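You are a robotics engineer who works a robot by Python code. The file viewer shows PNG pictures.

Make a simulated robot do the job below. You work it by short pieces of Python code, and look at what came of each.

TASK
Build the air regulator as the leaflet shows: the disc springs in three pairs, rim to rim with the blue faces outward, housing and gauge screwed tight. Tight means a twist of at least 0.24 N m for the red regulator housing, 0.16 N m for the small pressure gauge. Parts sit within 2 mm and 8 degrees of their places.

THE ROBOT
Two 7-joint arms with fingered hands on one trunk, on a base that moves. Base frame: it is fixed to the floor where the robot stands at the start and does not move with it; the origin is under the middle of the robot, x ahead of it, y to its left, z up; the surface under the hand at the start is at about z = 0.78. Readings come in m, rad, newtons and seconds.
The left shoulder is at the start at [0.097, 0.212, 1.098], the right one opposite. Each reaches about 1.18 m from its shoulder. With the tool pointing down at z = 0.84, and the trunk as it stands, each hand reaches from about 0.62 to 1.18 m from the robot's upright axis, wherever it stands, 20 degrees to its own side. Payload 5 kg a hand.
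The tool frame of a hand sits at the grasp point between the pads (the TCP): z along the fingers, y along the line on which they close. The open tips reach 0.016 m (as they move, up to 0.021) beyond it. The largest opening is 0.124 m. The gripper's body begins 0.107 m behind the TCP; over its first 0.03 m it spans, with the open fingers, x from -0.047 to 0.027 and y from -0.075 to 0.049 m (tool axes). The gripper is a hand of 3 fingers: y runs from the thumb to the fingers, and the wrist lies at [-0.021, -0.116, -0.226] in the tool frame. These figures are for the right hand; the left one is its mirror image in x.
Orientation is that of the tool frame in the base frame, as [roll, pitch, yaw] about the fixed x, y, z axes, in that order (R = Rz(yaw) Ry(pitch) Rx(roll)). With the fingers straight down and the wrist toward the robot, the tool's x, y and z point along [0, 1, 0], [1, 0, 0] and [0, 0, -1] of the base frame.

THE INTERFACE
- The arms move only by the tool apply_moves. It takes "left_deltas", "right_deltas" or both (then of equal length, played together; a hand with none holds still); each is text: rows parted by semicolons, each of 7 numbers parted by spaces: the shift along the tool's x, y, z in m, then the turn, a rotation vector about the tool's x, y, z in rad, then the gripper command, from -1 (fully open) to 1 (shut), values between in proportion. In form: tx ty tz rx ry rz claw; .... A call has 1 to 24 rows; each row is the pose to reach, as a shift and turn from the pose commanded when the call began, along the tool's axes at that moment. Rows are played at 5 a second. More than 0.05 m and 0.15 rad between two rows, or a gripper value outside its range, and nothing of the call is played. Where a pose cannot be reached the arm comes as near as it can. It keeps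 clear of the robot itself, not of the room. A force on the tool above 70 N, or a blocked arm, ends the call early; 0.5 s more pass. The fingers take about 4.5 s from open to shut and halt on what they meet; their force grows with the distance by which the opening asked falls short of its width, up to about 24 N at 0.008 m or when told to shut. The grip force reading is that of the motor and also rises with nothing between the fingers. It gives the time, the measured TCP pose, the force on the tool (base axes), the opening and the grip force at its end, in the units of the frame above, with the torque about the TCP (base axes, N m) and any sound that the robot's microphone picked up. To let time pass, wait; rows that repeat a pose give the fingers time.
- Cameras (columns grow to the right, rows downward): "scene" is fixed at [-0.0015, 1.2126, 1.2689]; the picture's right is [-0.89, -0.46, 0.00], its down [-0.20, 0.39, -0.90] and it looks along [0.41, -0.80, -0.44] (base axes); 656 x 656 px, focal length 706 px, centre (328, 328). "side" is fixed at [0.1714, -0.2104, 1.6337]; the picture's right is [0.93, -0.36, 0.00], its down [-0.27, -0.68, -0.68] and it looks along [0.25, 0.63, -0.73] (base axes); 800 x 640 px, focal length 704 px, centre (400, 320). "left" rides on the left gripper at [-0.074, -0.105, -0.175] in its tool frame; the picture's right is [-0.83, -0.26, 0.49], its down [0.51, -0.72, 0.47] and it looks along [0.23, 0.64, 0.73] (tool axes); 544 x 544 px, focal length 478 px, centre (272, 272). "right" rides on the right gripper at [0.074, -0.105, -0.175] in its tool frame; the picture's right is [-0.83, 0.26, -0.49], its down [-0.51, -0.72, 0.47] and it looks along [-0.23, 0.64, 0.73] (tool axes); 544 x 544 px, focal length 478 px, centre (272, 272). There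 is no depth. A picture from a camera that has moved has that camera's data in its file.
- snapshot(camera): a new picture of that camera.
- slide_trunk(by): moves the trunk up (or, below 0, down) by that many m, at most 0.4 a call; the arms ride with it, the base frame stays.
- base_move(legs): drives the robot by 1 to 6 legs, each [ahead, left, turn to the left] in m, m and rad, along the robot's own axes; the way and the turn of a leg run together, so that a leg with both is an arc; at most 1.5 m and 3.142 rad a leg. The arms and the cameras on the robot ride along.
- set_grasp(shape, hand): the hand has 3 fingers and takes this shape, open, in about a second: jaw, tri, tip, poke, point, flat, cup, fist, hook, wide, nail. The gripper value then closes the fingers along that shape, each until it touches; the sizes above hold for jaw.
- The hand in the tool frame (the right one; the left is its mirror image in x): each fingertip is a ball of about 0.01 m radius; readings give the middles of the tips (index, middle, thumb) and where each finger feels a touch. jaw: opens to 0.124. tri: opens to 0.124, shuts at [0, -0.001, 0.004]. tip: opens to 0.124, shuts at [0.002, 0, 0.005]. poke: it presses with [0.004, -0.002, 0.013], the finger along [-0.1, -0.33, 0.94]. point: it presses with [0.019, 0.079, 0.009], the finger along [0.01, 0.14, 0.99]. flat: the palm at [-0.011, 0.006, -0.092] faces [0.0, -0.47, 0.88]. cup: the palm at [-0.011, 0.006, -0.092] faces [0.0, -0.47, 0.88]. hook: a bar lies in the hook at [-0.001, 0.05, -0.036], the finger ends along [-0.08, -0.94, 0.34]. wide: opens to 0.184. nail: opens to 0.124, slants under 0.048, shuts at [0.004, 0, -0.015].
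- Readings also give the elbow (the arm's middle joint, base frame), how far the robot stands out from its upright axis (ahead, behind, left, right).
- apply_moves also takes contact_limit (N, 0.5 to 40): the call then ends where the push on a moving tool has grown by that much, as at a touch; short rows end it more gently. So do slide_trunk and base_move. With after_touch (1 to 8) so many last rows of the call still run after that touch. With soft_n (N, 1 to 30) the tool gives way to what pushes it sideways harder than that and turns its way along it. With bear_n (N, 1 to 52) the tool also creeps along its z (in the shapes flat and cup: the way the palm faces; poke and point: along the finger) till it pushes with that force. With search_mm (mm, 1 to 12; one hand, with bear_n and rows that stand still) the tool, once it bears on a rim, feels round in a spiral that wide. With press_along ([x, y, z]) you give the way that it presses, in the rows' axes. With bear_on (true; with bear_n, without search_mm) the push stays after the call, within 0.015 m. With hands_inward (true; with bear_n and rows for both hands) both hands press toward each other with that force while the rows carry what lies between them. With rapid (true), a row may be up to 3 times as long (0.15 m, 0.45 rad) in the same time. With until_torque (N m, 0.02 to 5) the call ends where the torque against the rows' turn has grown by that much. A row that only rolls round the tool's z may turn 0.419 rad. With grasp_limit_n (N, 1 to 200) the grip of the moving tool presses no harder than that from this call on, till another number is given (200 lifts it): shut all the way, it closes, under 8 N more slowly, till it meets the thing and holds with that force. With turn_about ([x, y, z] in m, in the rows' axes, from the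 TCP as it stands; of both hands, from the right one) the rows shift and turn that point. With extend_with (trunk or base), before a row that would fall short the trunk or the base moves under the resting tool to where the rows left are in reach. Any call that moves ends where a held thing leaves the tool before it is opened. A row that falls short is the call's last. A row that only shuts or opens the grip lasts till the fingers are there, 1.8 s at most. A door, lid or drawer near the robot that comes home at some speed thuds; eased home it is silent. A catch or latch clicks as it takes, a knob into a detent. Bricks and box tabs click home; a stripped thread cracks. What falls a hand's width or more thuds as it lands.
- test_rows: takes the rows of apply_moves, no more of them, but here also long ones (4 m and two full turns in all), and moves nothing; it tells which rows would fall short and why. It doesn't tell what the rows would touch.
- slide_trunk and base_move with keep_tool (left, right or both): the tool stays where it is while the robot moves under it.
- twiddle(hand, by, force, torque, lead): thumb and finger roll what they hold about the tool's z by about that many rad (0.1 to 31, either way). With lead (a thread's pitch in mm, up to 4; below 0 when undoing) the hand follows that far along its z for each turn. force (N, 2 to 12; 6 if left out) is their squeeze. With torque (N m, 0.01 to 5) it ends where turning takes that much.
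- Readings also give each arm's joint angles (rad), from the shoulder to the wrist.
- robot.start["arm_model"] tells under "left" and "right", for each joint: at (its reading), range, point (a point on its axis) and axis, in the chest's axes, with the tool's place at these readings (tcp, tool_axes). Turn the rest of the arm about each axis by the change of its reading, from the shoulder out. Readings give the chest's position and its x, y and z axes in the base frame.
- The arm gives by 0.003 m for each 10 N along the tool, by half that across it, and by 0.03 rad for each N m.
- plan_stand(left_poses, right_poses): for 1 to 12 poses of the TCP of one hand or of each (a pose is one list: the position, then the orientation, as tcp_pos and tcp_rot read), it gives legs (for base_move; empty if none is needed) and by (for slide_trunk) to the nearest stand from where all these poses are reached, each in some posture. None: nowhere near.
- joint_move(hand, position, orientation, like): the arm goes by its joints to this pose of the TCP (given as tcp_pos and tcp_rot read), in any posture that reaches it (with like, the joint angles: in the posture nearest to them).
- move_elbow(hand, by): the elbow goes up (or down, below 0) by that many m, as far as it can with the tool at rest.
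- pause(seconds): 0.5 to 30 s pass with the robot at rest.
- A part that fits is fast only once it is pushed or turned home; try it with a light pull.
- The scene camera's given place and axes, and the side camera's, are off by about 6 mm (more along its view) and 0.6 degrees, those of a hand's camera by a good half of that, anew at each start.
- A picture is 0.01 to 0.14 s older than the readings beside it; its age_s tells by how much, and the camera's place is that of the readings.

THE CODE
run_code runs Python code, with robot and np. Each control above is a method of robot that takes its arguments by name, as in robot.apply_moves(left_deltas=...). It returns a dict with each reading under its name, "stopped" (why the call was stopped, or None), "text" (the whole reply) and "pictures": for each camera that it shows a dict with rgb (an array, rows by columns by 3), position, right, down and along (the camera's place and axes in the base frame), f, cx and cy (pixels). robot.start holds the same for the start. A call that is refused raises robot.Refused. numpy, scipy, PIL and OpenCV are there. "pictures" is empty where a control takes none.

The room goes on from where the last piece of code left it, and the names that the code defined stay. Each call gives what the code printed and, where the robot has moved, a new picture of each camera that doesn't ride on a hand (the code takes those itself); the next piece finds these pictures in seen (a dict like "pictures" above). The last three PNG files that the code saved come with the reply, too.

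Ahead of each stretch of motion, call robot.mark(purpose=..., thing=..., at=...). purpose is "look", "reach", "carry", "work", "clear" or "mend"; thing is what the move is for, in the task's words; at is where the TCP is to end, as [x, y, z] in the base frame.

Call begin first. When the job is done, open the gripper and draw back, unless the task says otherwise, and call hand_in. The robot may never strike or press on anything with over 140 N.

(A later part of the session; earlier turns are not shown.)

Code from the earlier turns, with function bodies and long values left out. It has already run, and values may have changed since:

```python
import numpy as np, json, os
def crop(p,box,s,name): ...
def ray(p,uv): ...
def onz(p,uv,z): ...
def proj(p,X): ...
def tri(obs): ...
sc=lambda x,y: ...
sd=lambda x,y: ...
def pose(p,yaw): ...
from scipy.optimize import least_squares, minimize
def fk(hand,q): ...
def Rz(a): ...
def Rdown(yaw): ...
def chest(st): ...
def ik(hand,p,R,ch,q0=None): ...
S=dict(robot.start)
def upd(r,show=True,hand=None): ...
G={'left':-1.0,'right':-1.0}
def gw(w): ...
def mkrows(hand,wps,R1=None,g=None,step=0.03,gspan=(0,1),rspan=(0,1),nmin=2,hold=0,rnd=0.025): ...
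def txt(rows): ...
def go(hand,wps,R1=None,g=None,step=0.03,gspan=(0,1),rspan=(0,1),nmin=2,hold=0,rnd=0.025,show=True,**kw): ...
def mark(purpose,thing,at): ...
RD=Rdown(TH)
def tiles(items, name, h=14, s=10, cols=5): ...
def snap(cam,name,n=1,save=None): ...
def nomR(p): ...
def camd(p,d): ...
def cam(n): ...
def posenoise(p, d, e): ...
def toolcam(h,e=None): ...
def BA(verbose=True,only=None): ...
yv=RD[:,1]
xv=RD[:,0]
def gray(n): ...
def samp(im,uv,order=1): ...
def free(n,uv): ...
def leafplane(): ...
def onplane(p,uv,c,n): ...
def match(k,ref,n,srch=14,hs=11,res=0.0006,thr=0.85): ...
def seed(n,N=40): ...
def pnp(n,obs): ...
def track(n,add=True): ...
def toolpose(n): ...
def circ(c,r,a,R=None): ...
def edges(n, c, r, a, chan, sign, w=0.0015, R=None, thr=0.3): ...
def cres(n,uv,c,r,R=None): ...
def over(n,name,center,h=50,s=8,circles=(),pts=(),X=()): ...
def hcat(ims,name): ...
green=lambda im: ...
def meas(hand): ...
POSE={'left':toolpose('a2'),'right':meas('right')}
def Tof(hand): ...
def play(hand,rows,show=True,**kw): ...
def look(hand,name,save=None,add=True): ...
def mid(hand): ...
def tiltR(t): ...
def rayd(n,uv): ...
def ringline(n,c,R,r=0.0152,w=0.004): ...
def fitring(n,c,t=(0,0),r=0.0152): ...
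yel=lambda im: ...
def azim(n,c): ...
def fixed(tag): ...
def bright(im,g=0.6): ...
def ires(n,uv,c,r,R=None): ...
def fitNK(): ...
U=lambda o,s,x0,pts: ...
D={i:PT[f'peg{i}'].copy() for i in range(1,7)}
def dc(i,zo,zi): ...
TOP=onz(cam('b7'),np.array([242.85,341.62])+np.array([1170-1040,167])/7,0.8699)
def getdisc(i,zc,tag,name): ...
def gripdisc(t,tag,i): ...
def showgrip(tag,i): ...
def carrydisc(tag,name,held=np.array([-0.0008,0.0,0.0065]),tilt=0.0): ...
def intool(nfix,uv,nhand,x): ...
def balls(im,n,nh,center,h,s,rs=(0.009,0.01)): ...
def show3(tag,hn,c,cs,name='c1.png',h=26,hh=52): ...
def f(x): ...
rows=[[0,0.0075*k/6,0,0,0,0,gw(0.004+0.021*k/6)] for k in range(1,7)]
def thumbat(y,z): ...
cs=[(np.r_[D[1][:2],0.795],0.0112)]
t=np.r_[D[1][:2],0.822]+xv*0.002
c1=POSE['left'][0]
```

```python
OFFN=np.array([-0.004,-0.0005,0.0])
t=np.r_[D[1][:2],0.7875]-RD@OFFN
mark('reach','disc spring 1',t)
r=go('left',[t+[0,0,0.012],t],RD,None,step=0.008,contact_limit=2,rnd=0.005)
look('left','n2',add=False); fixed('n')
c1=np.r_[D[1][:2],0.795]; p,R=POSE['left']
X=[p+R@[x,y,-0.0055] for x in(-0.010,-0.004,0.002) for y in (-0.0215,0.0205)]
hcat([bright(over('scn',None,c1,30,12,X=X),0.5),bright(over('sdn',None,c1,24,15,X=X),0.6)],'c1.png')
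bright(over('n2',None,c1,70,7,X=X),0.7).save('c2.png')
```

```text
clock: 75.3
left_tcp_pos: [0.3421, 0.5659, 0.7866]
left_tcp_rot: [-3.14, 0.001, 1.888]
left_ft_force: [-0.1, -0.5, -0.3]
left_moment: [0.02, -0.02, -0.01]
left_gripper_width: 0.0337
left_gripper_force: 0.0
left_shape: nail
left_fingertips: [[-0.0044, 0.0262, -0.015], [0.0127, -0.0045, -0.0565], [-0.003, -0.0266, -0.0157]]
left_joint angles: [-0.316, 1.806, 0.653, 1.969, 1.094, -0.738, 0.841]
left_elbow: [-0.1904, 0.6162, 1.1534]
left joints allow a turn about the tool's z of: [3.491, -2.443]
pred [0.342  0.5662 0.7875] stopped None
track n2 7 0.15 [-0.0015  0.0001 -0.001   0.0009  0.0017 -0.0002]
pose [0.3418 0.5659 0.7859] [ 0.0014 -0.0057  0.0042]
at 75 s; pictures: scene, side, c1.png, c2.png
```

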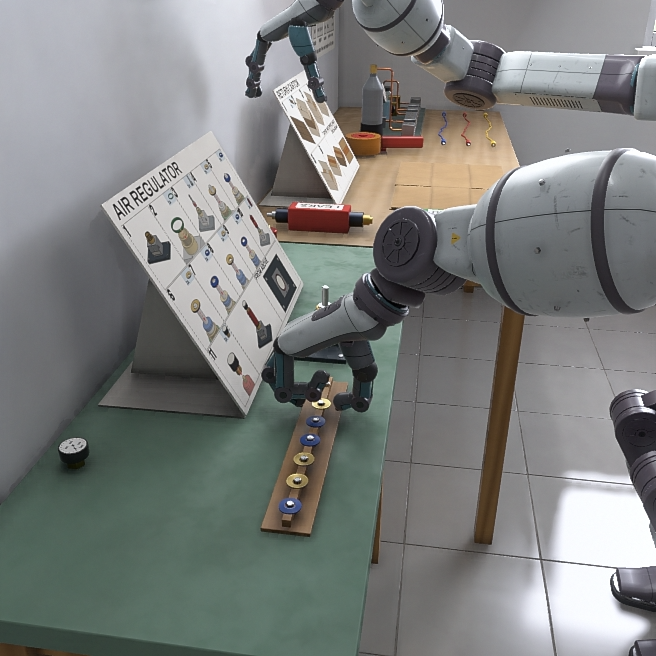

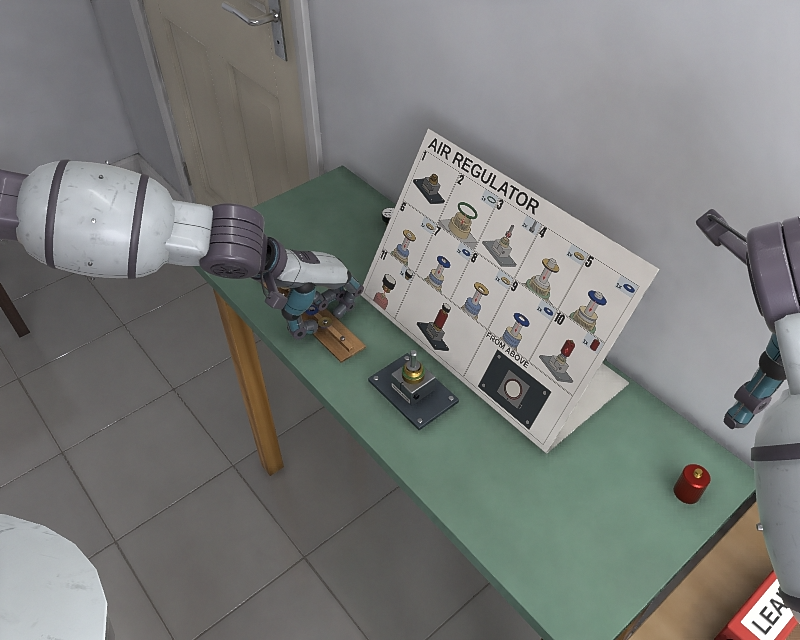

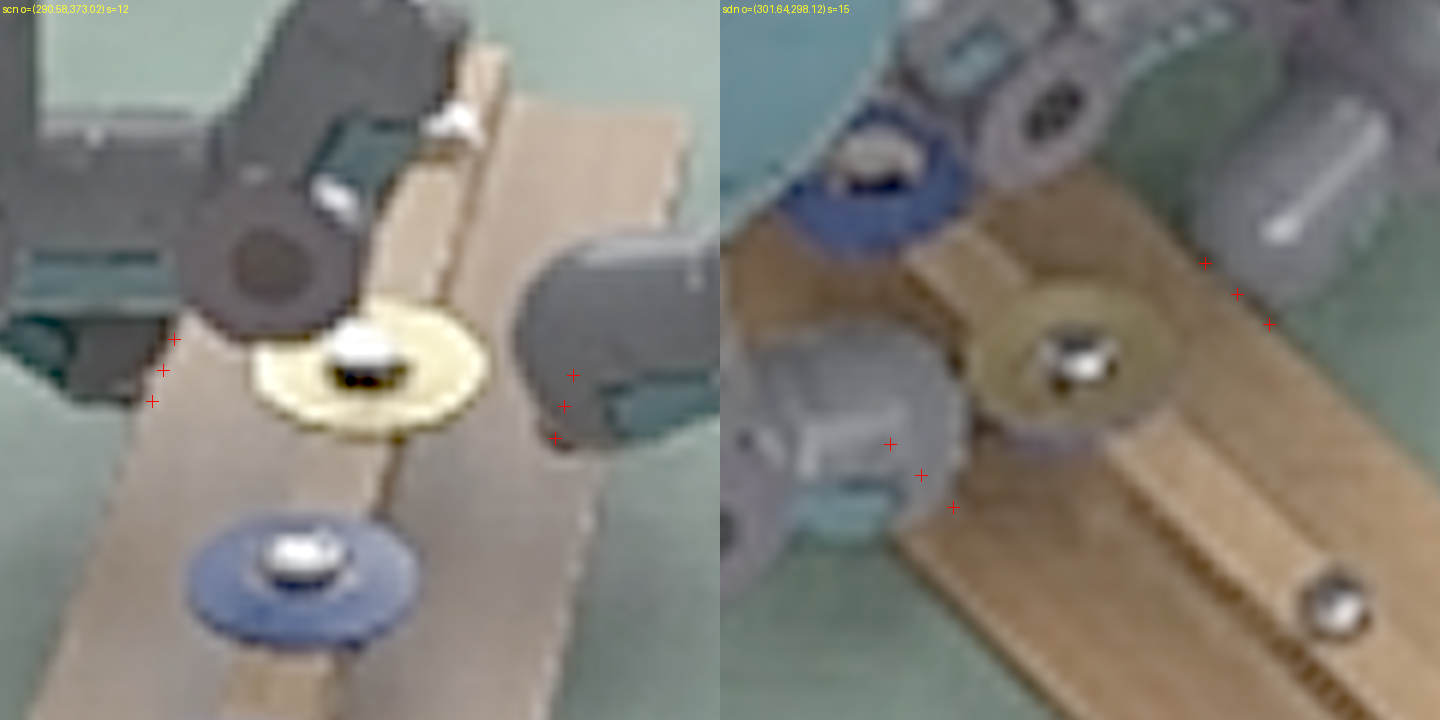

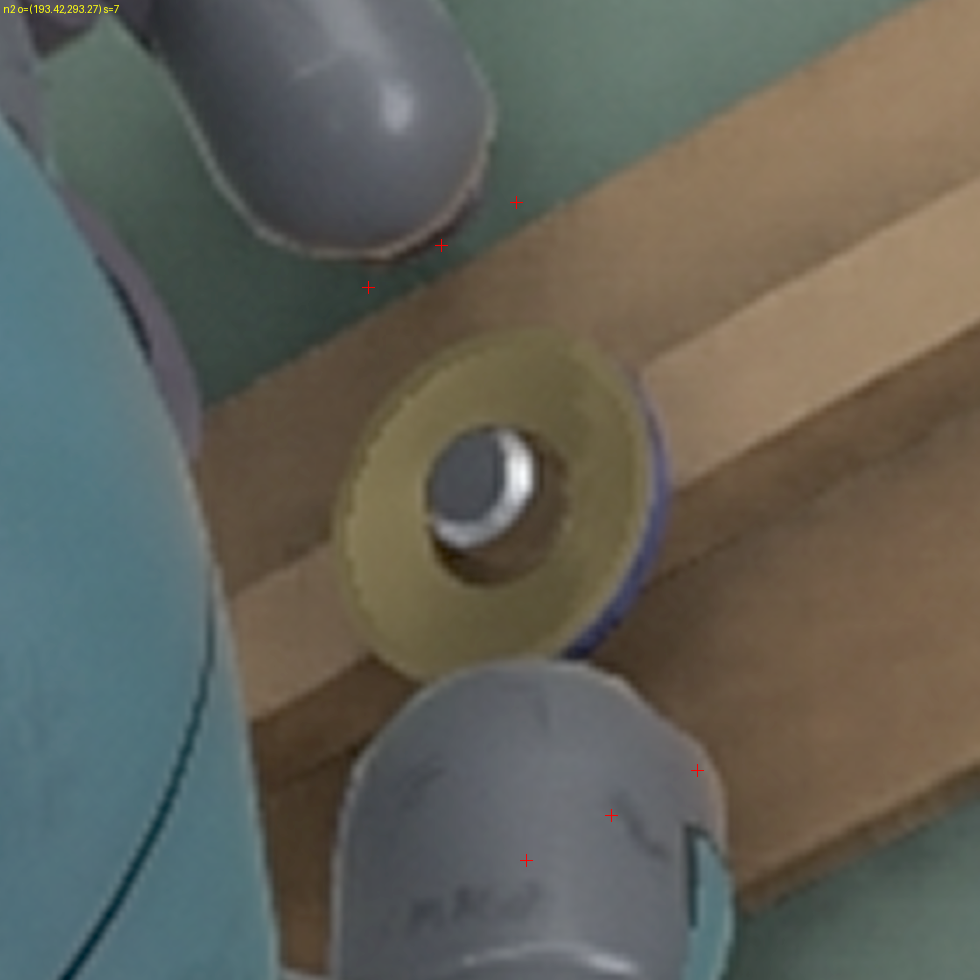

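```python
r=play('left',[[0,0,-0.0012,0,0,0,gw(0.028)],[0,0,-0.0012,0,0,0,1]],grasp_limit_n=4)
def showN(tag,c1,cs=()):
    look('left',tag,add=False); fixed('n')
    hcat([bright(over('scn',None,c1,26,10,cs),0.6),bright(over('sdn',None,c1,26,10,cs),0.6),bright(over(tag,None,c1,52,5,cs),0.7)],'c1.png')
showN('n3',c1)
```

```text
clock: 77.1
left_tcp_pos: [0.3428, 0.5651, 0.7883]
left_tcp_rot: [3.141, 0.001, 1.888]
left_ft_force: [-0.2, -0.7, 0.8]
left_moment: [-0.02, -0.03, 0.01]
left_gripper_width: 0.0124
left_gripper_force: 4.1
left_shape: nail
left_fingertips: [[-0.0055, 0.0149, -0.0139], [0.0127, -0.005, -0.0629], [-0.0033, -0.0199, -0.0158]]
left_touch: [[-0.0033, 0.0087, -0.0072], -, [-0.0025, -0.0144, -0.0062]]
left_joint angles: [-0.312, 1.805, 0.653, 1.97, 1.098, -0.74, 0.84]
left_elbow: [-0.1875, 0.6164, 1.1547]
left joints allow a turn about the tool's z of: [3.491, -2.443]
pred [0.3418 0.5659 0.7871] stopped None
track n3 8 0.08 [ 0.0005 -0.0001 -0.0006  0.0003  0.0021  0.    ]
pose [0.3417 0.5656 0.7885] [ 0.0004 -0.0036  0.0024]
at 77 s; pictures: scene, side, c1.png
```

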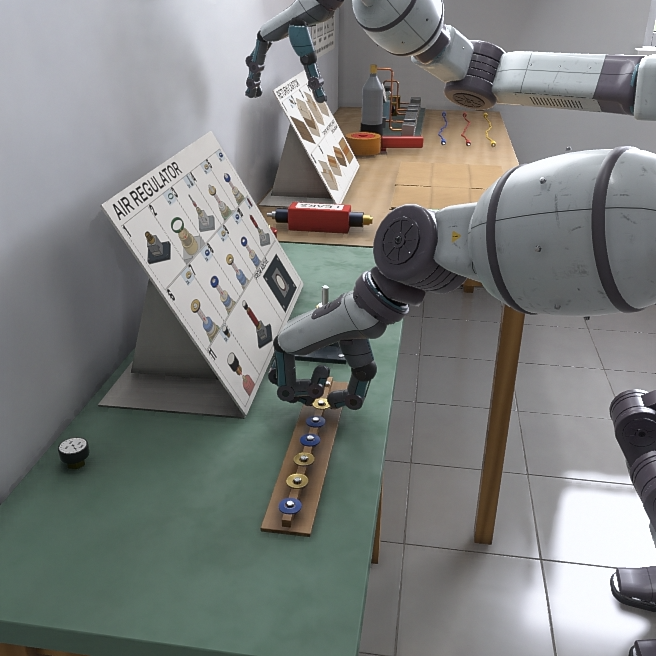

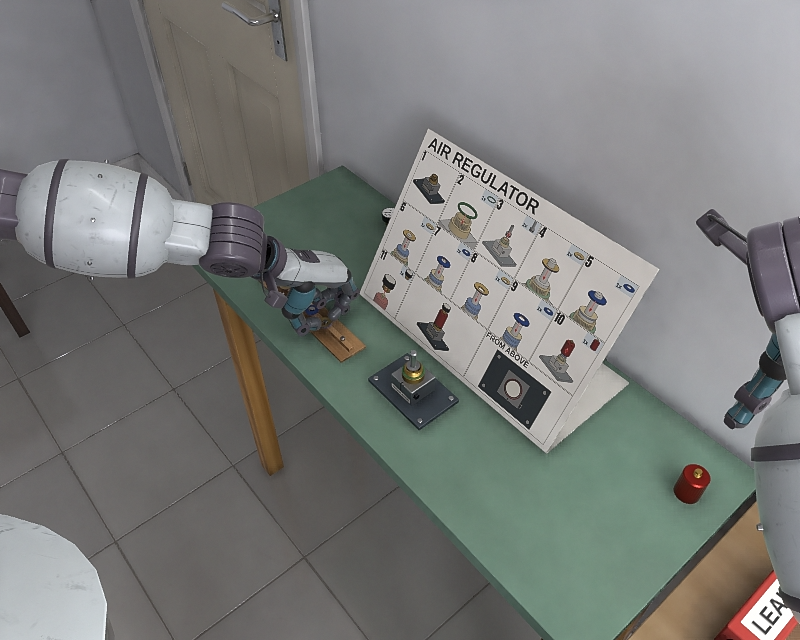

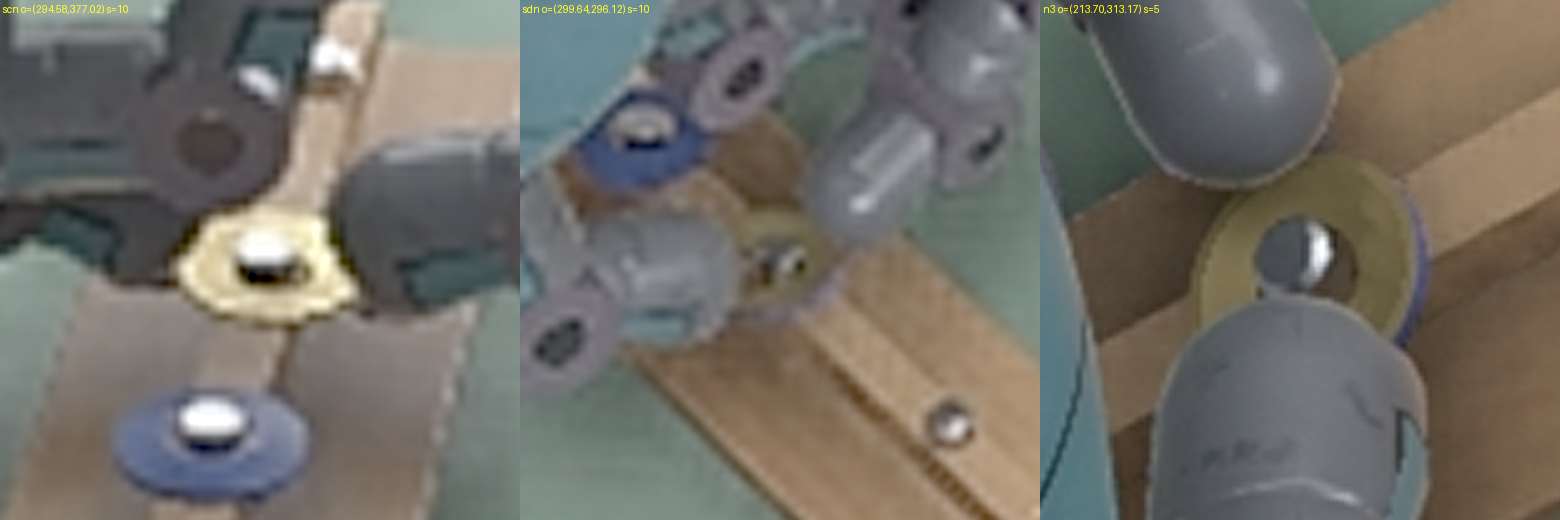

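```python
mark('carry','disc spring 1',TOP+[0,0,-0.014])
r=play('left',[[0,0.0004*min(k,2)/2,-0.001*k,0,0,0,1] for k in (1,2,3)])
showN('n4',c1)
```

```text
clock: 78.1
left_tcp_pos: [0.3436, 0.5656, 0.7924]
left_tcp_rot: [3.141, 0.003, 1.888]
left_ft_force: [-0.1, -0.5, 0.6]
left_moment: [0.0, -0.02, 0.03]
left_gripper_width: 0.0117
left_gripper_force: 4.0
left_shape: nail
left_fingertips: [[-0.006, 0.0148, -0.0145], [0.0127, -0.004, -0.0659], [-0.0033, -0.0199, -0.0158]]
left_touch: [[-0.0042, 0.0075, -0.007], -, [-0.0037, -0.0144, -0.0079]]
left_joint angles: [-0.309, 1.805, 0.654, 1.969, 1.105, -0.744, 0.834]
left_elbow: [-0.1913, 0.6162, 1.156]
left joints allow a turn about the tool's z of: [3.491, -2.443]
pred [0.3421 0.5657 0.7915] stopped None
track n4 10 0.09 [-0.0012  0.0009 -0.001   0.001   0.0026 -0.0007]
pose [0.3426 0.5663 0.7909] [ 0.0005 -0.0049  0.0027]
at 78 s; pictures: scene, side, c1.png
```

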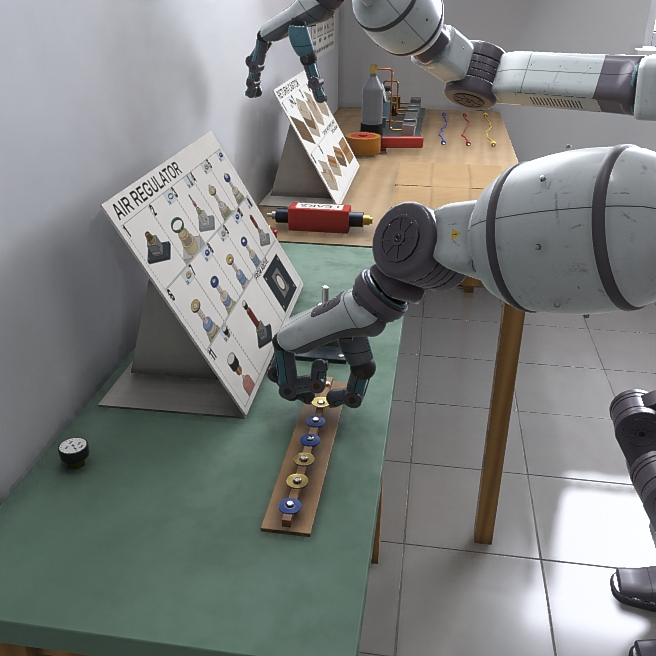

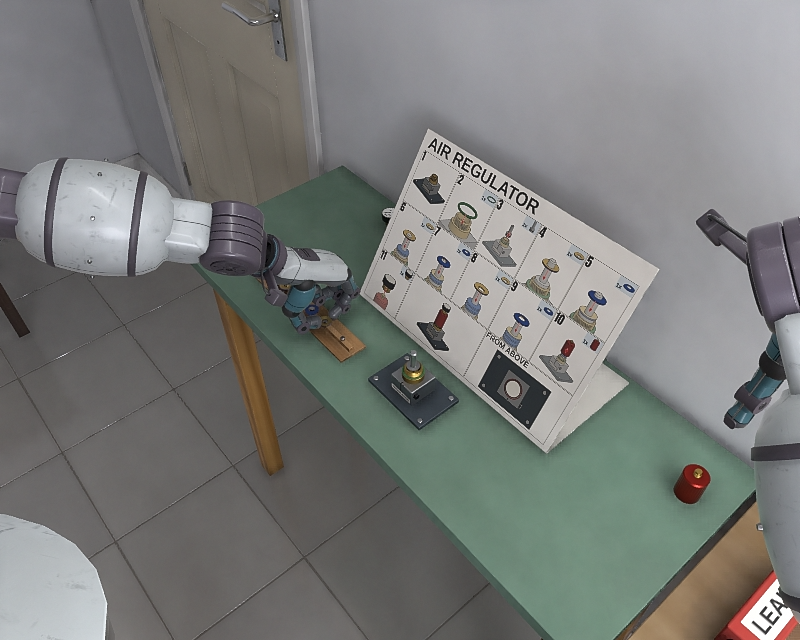

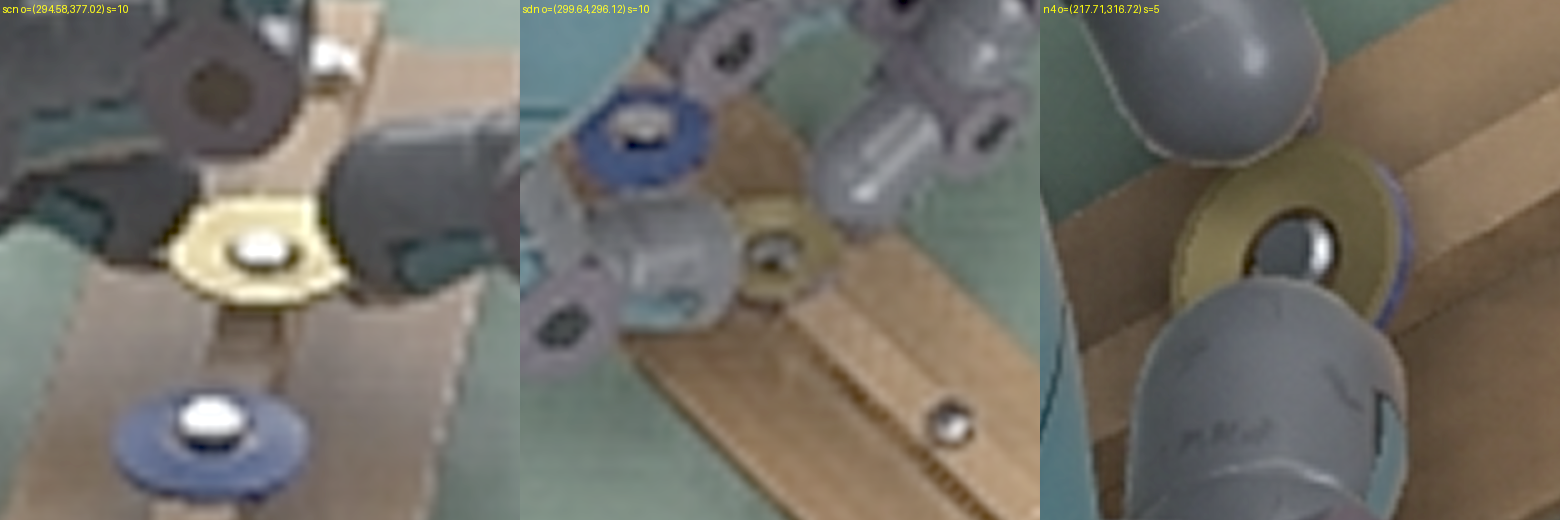

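```python
HELD=np.array([-0.004,-0.0012,-0.0068])
def carrydisc(tag,name,pre=0):
    p0=POSE['left'][0]; t=TOP+[0,0,0.006]-RD@HELD
    mark('carry',name,t-[0,0,0.014])
    rows=mkrows('left',[np.r_[p0[:2],0.875],t+[0,0,0.02],t],RD,None,step=0.028,rspan=(0.15,0.85))
    rows=[np.array([0,0,-z,0,0,0,1]) for z in ((0.0015,0.004) if pre else (0.003,))]+rows
    r=play('left',rows)
    look('left',tag+'p',add=False); fixed(tag)
    p,R=POSE['left']; c=p+R@HELD; cs=[(c,0.0115),(c-[0,0,0.0012],0.005),(TOP,0.0031)]; print(c-TOP)
    hcat([over('sc'+tag,None,c,20,13,cs),bright(over('sd'+tag,None,c,20,13,cs)),bright(over(tag+'p',None,c,37,7,cs),0.8)],'c1.png')
    return c
c=carrydisc('d1','disc spring 1')
```

```text
clock: 81.4
left_tcp_pos: [0.4273, 0.395, 0.8681]
left_tcp_rot: [3.136, -0.001, 1.889]
left_ft_force: [0.0, -0.2, 0.3]
left_moment: [-0.01, 0.01, 0.01]
left_gripper_width: 0.0117
left_gripper_force: 4.1
left_shape: nail
left_fingertips: [[-0.006, 0.0148, -0.0145], [0.0127, -0.004, -0.0659], [-0.0046, -0.0201, -0.0157]]
left_touch: [[-0.0044, 0.0081, -0.0065], -, [-0.0042, -0.014, -0.0074]]
left_joint angles: [-0.335, 2.14, 0.803, 2.087, 1.084, -0.911, 1.258]
left_elbow: [-0.0552, 0.5865, 1.2401]
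left joints allow a turn about the tool's z of: [3.84, -2.094]
pred [0.4263 0.3949 0.8691] stopped None
track d1p 29 0.06 [-0.0006  0.0001 -0.0003 -0.0005  0.0009  0.0005]
pose [0.4255 0.3953 0.8684] [-0.0046  0.0026  0.0005]
[-0.0008  0.0004  0.0053]
at 81 s; pictures: scene, side, c1.png
```

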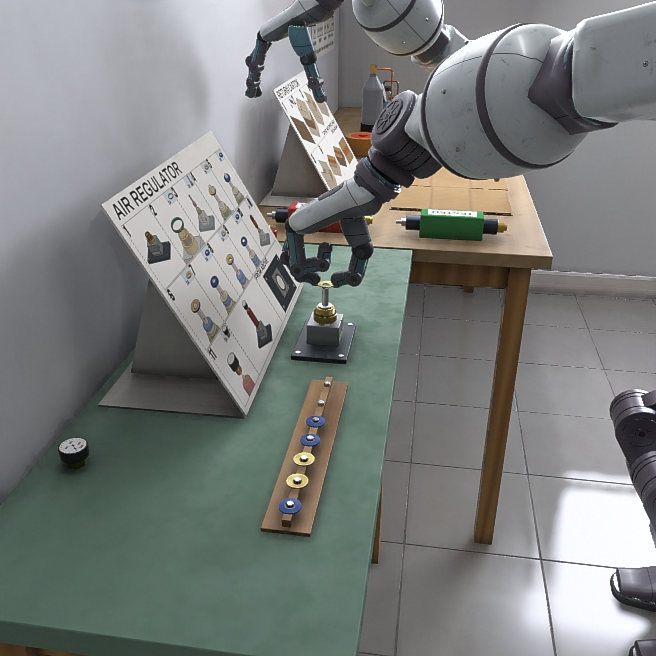

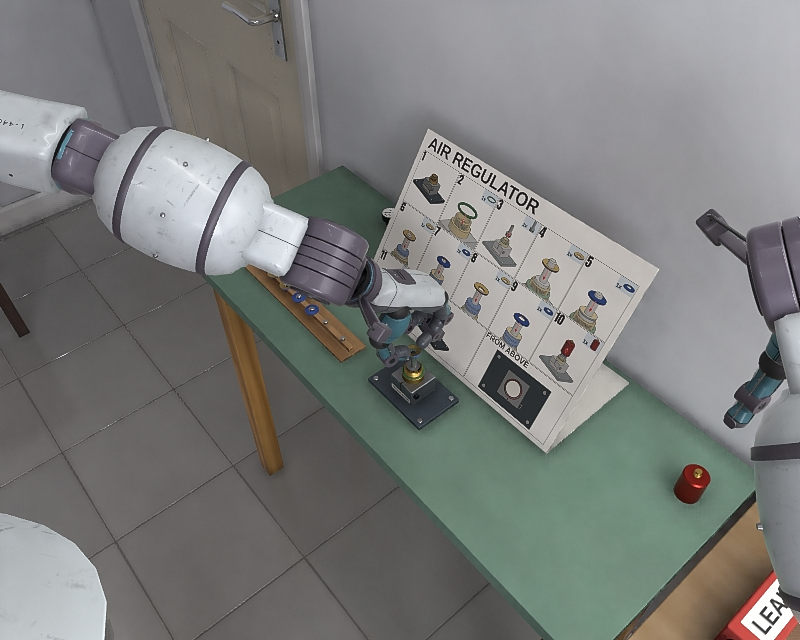

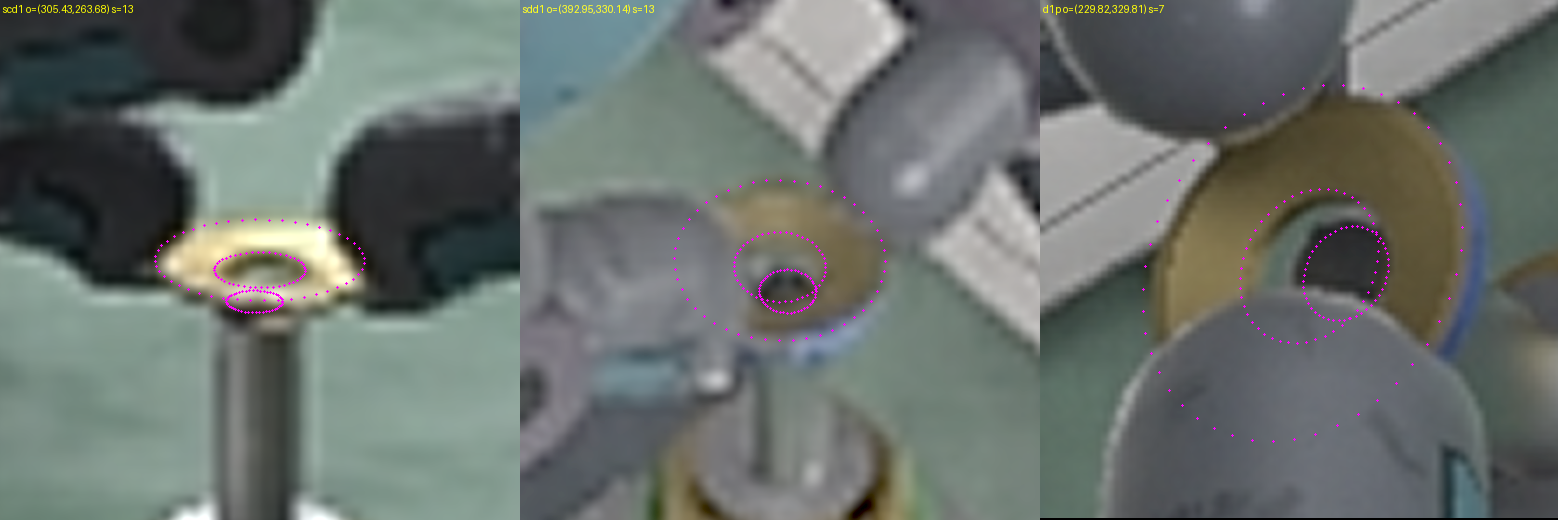

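```python
oh=np.array([229.82,329.81]); oc=np.array([305.43,263.68]); od=np.array([392.95,330.14])
oe=U(oh,7,1040,[(1153,300),(1160,245),(1185,190),(1215,152),(1340,96),(1385,102),(1425,130),(1455,180),(1468,235),(1462,290),(1443,335)])
ie=U(oh,7,1040,[(1250,275),(1268,228),(1300,198),(1335,192),(1368,210),(1384,250),(1380,290)])
sc_=U(oc,13,0,(263,264)); de=U(od,13,520,[(735,192),(775,180),(820,192),(880,250),(870,298),(830,323),(780,335)])
def fitman(tag,oe,ie,sc_,de,c,sgn=1):
    def f(x):
        R=tiltR(x[3:5]); a=R[:,2]; b=x[:3]
        return np.r_[ires(tag+'p',oe,b,x[5],R),ires(tag+'p',ie,b-sgn*a*0.0012,0.005,R),(proj(cam('sc'+tag),b)-sc_)*2,ires('sd'+tag,de,b,x[5],R)*0.7,(x[5]-0.0114)/0.0005]
    s=least_squares(f,np.r_[c,0,0,0.0114],x_scale=[.001]*3+[.05]*2+[.001]); x=s.x; R=tiltR(x[3:5]); p,Rr=toolpose(tag+'p')
    print(x,s.fun.round(1)); print('rel TOP (tool axes)',RD.T@(x[:3]-TOP),'normal',RD.T@R[:,2],'in tool',Rr.T@(x[:3]-p))
    return x
xd=fitman('d1',oe,ie,sc_,de,c)
R=tiltR(xd[3:5]); cs=[(xd[:3],xd[5],R),(xd[:3]-R[:,2]*0.0012,0.005,R),(TOP,0.0031)]
hcat([over('scd1',None,c,20,13,cs),bright(over('sdd1',None,c,20,13,cs)),bright(over('d1p',None,c,26,10,cs),0.7)],'c1.png')
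```

```text
[ 0.4253  0.3908  0.8747  0.0003 -0.0422  0.0113] [-0.1 -0.1  0.   0.2  0.4 -0.1  0.1  0.2 -0.2 -0.3  0.   0.3  0.1 -0.3 -0.3 -0.1  0.2  0.   0.1 -0.  -0.1 -0.4 -0.  -0.   0.1  0.5  0.6 -0.3]
rel TOP (tool axes) [ 0.0005 -0.001  -0.0048] normal [ 0.013  -0.0402 -0.9991] in tool [-0.0041 -0.0016 -0.0063]
at 81 s; pictures: c1.png
```

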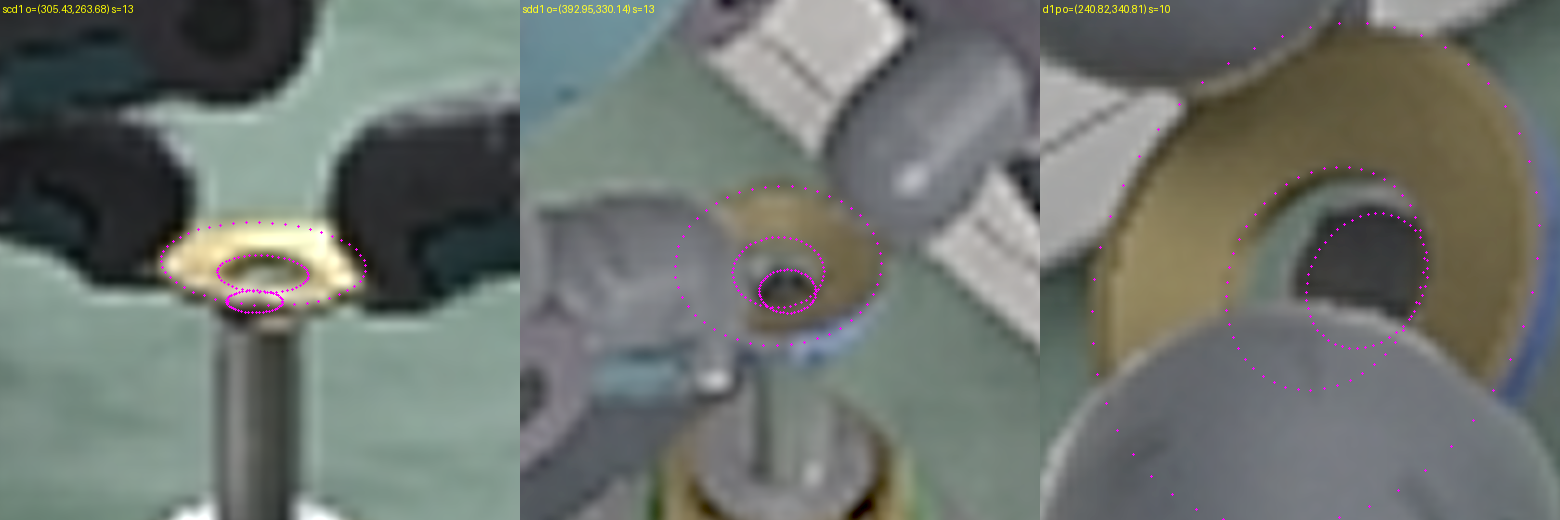

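```python
def thread(tag,name,dxy,zc,zend):
    p0=POSE['left'][0]; d=xv*dxy[0]+yv*dxy[1]; t=p0+d+[0,0,zend-zc]
    mark('carry',name,t)
    r=go('left',[p0+d-[0,0,0.0008],t],None,None,step=0.0035,rnd=0.0005,contact_limit=2)
    showN(tag+'t',TOP-[0,0,0.012])
thread('d1','disc spring 1',(-0.0003,0.0009),xd[2],0.856)
```

```text
clock: 83.2
left_tcp_pos: [0.4275, 0.3961, 0.8506]
left_tcp_rot: [3.136, -0.001, 1.889]
left_ft_force: [-0.2, 0.9, 0.3]
left_moment: [0.03, 0.02, 0.0]
left_gripper_width: 0.0117
left_gripper_force: 3.8
left_shape: nail
left_fingertips: [[-0.006, 0.0148, -0.0145], [0.0127, -0.004, -0.0659], [-0.0046, -0.0201, -0.0157]]
left_touch: [[-0.0042, 0.0085, -0.0067], -, [-0.0056, -0.0143, -0.0072]]
left_joint angles: [-0.365, 2.145, 0.794, 2.084, 1.042, -0.894, 1.288]
left_elbow: [-0.0462, 0.5865, 1.2361]
left joints allow a turn about the tool's z of: [3.84, -2.094]
pred [0.4265 0.3953 0.8497] stopped None
track d1t 29 0.05 [-0.0008  0.0008 -0.0008 -0.0004 -0.0006  0.0004]
pose [0.4263 0.3952 0.8504] [-0.0057  0.0023  0.0011]
at 83 s; pictures: scene, side, c1.png
```

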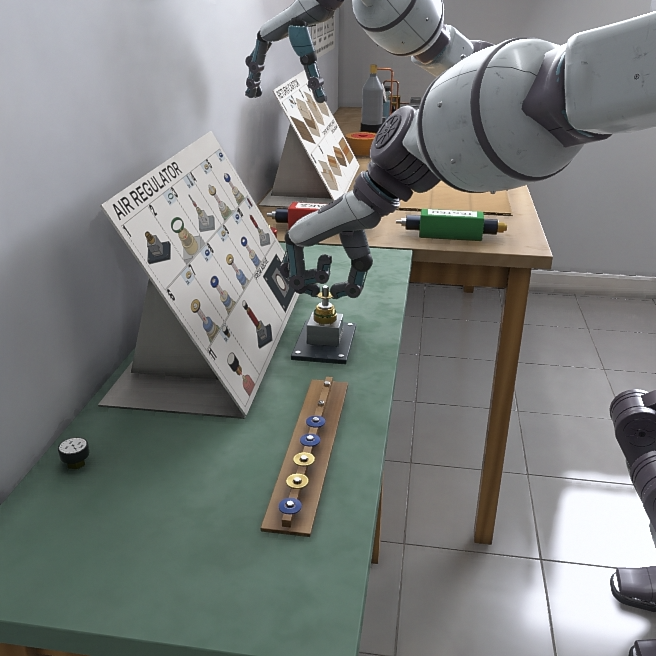

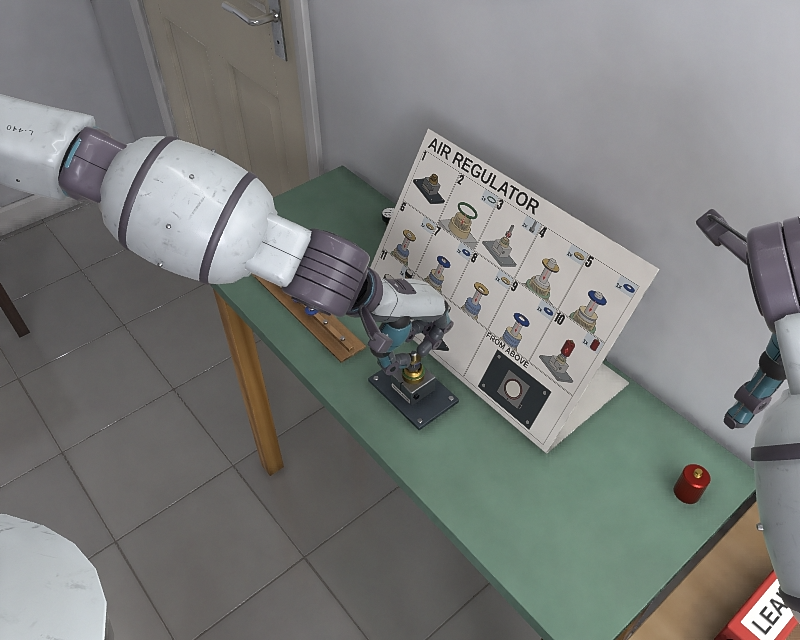

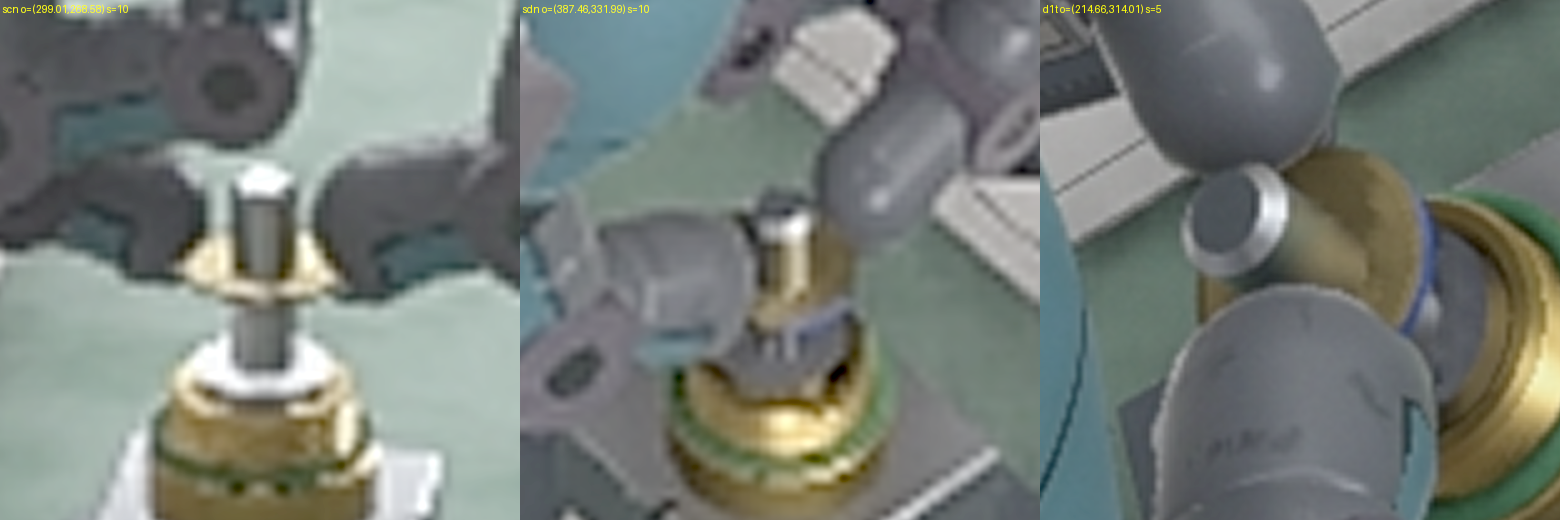

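```python
def release(tag,name,ztop):
    mark('clear',name,POSE['left'][0])
    r=play('left',[[0,0,0,0,0,0,gw(0.030)]],show=False); print(r['clock'],r['left_gripper_width'],r['left_fingertips'],r.get('left_touch'),[l for l in r['text'].split('\n') if 'sound' in l or 'heard' in l])
    look('left',tag+'r',add=False); fixed(tag+'r'); c1=TOP-[0,0,0.016]; cs=[(TOP,0.0031),(np.r_[TOP[:2],ztop],0.0113)]
    hcat([bright(over('sc'+tag+'r',None,c1,20,13,cs),0.8),bright(over('sd'+tag+'r',None,c1,20,13,cs),0.6),bright(over(tag+'r',None,c1,43,6,cs),0.7)],'c1.png')
release('d1','disc spring 1',0.8435)
```

```text
84.8 0.0298 [[-0.0039, 0.0249, -0.0139], [0.0133, -0.005, -0.0569], [-0.0039, -0.0255, -0.0157]] None []
track d1r 29 0.04 [ 0.0003  0.0006 -0.0009 -0.0003 -0.0007  0.001 ]
pose [0.4263 0.3952 0.8494] [-0.0058  0.0021  0.0012]
at 85 s; pictures: scene, side, c1.png
```

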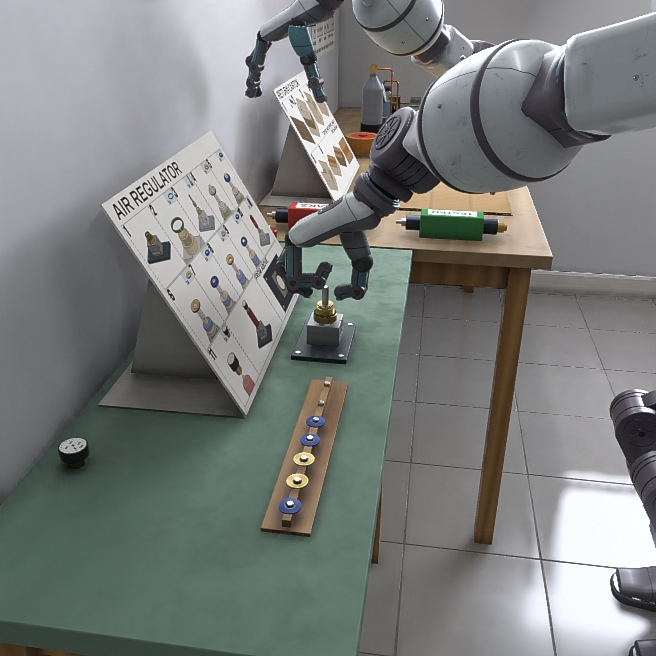

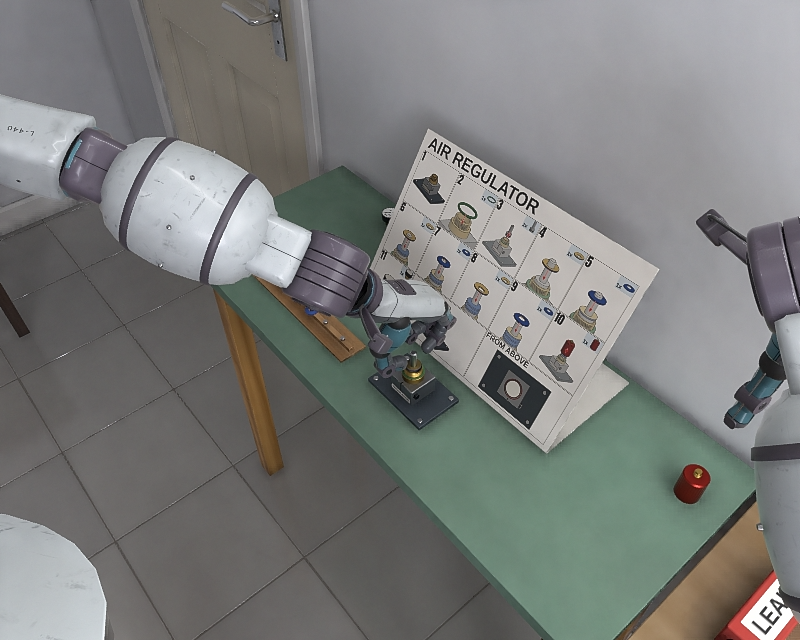

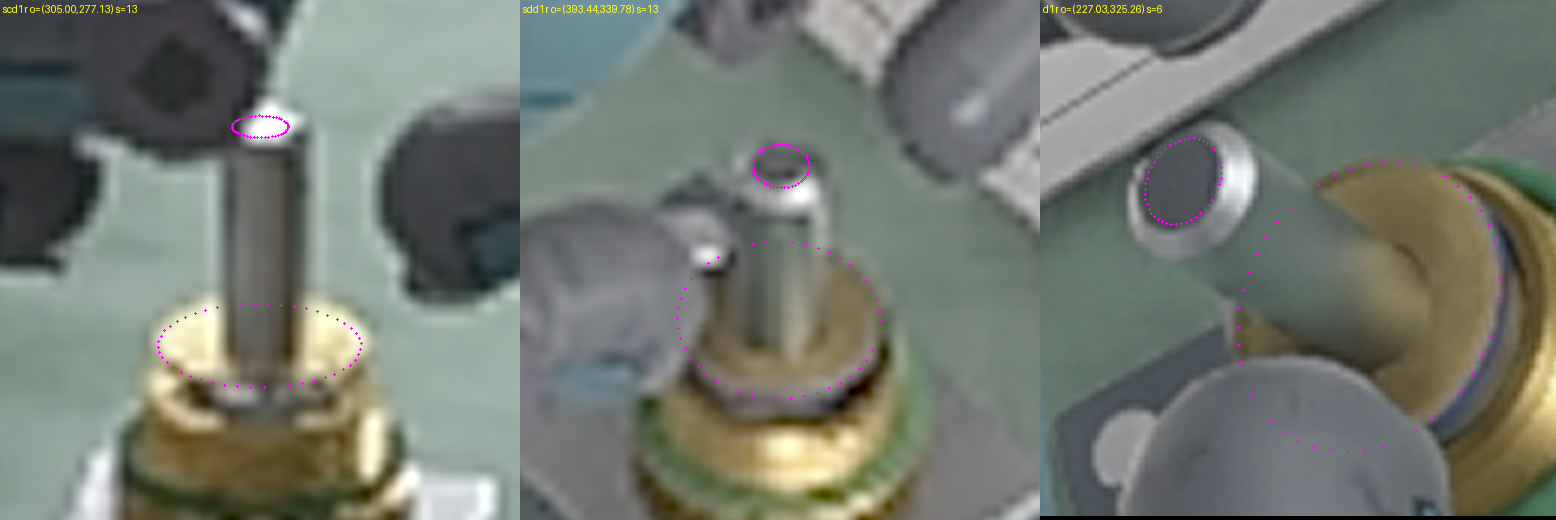

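```python
OFFN=np.array([-0.004,-0.0013,0.0]); HELD=np.array([-0.0041,-0.0016,-0.0063])
def getdisc(i,z,tag,name):
    p0=POSE['left'][0]; t=np.r_[D[i][:2],z]-RD@OFFN
    mark('reach',name,t)
    r=go('left',[np.r_[p0[:2],0.878]+xv*0.008,np.r_[t[:2],0.85],t],RD,gw(0.030),step=0.035,rspan=(0.15,0.8),show=False)
    print(r['clock'],S['stopped'],S['left_tcp_pos'],S['left_gripper_width'],S['left_fingertips'],r.get('left_touch'))
    look('left',tag+'o',add=False,save='c2.png'); fixed('n'); print('err',RD.T@(t-POSE['left'][0]))
    c1=np.r_[D[i][:2],0.7945]; cs=[(c1,0.0113),(D[i],0.0033)]
    hcat([bright(over('scn',None,c1,26,10,cs),0.6),bright(over('sdn',None,c1,26,10,cs),0.6),bright(over(tag+'o',None,c1,52,5,cs),0.7)],'c1.png')
    return t
t=getdisc(2,0.7863,'d2','disc spring 2')
```

```text
87.5 None [0.3308, 0.6006, 0.7863] 0.0302 [[-0.0048, 0.0246, -0.0156], [0.0133, -0.005, -0.0569], [-0.0039, -0.0255, -0.0157]] None
track d2o 3 0.08 [ 0.0001  0.0006 -0.0012  0.0011  0.0004 -0.0005]
pose [0.3296 0.6013 0.7866] [ 0.0022 -0.0007  0.0031]
err [0.0003 0.0009 0.0003]
at 88 s; pictures: scene, side, c2.png, c1.png
```

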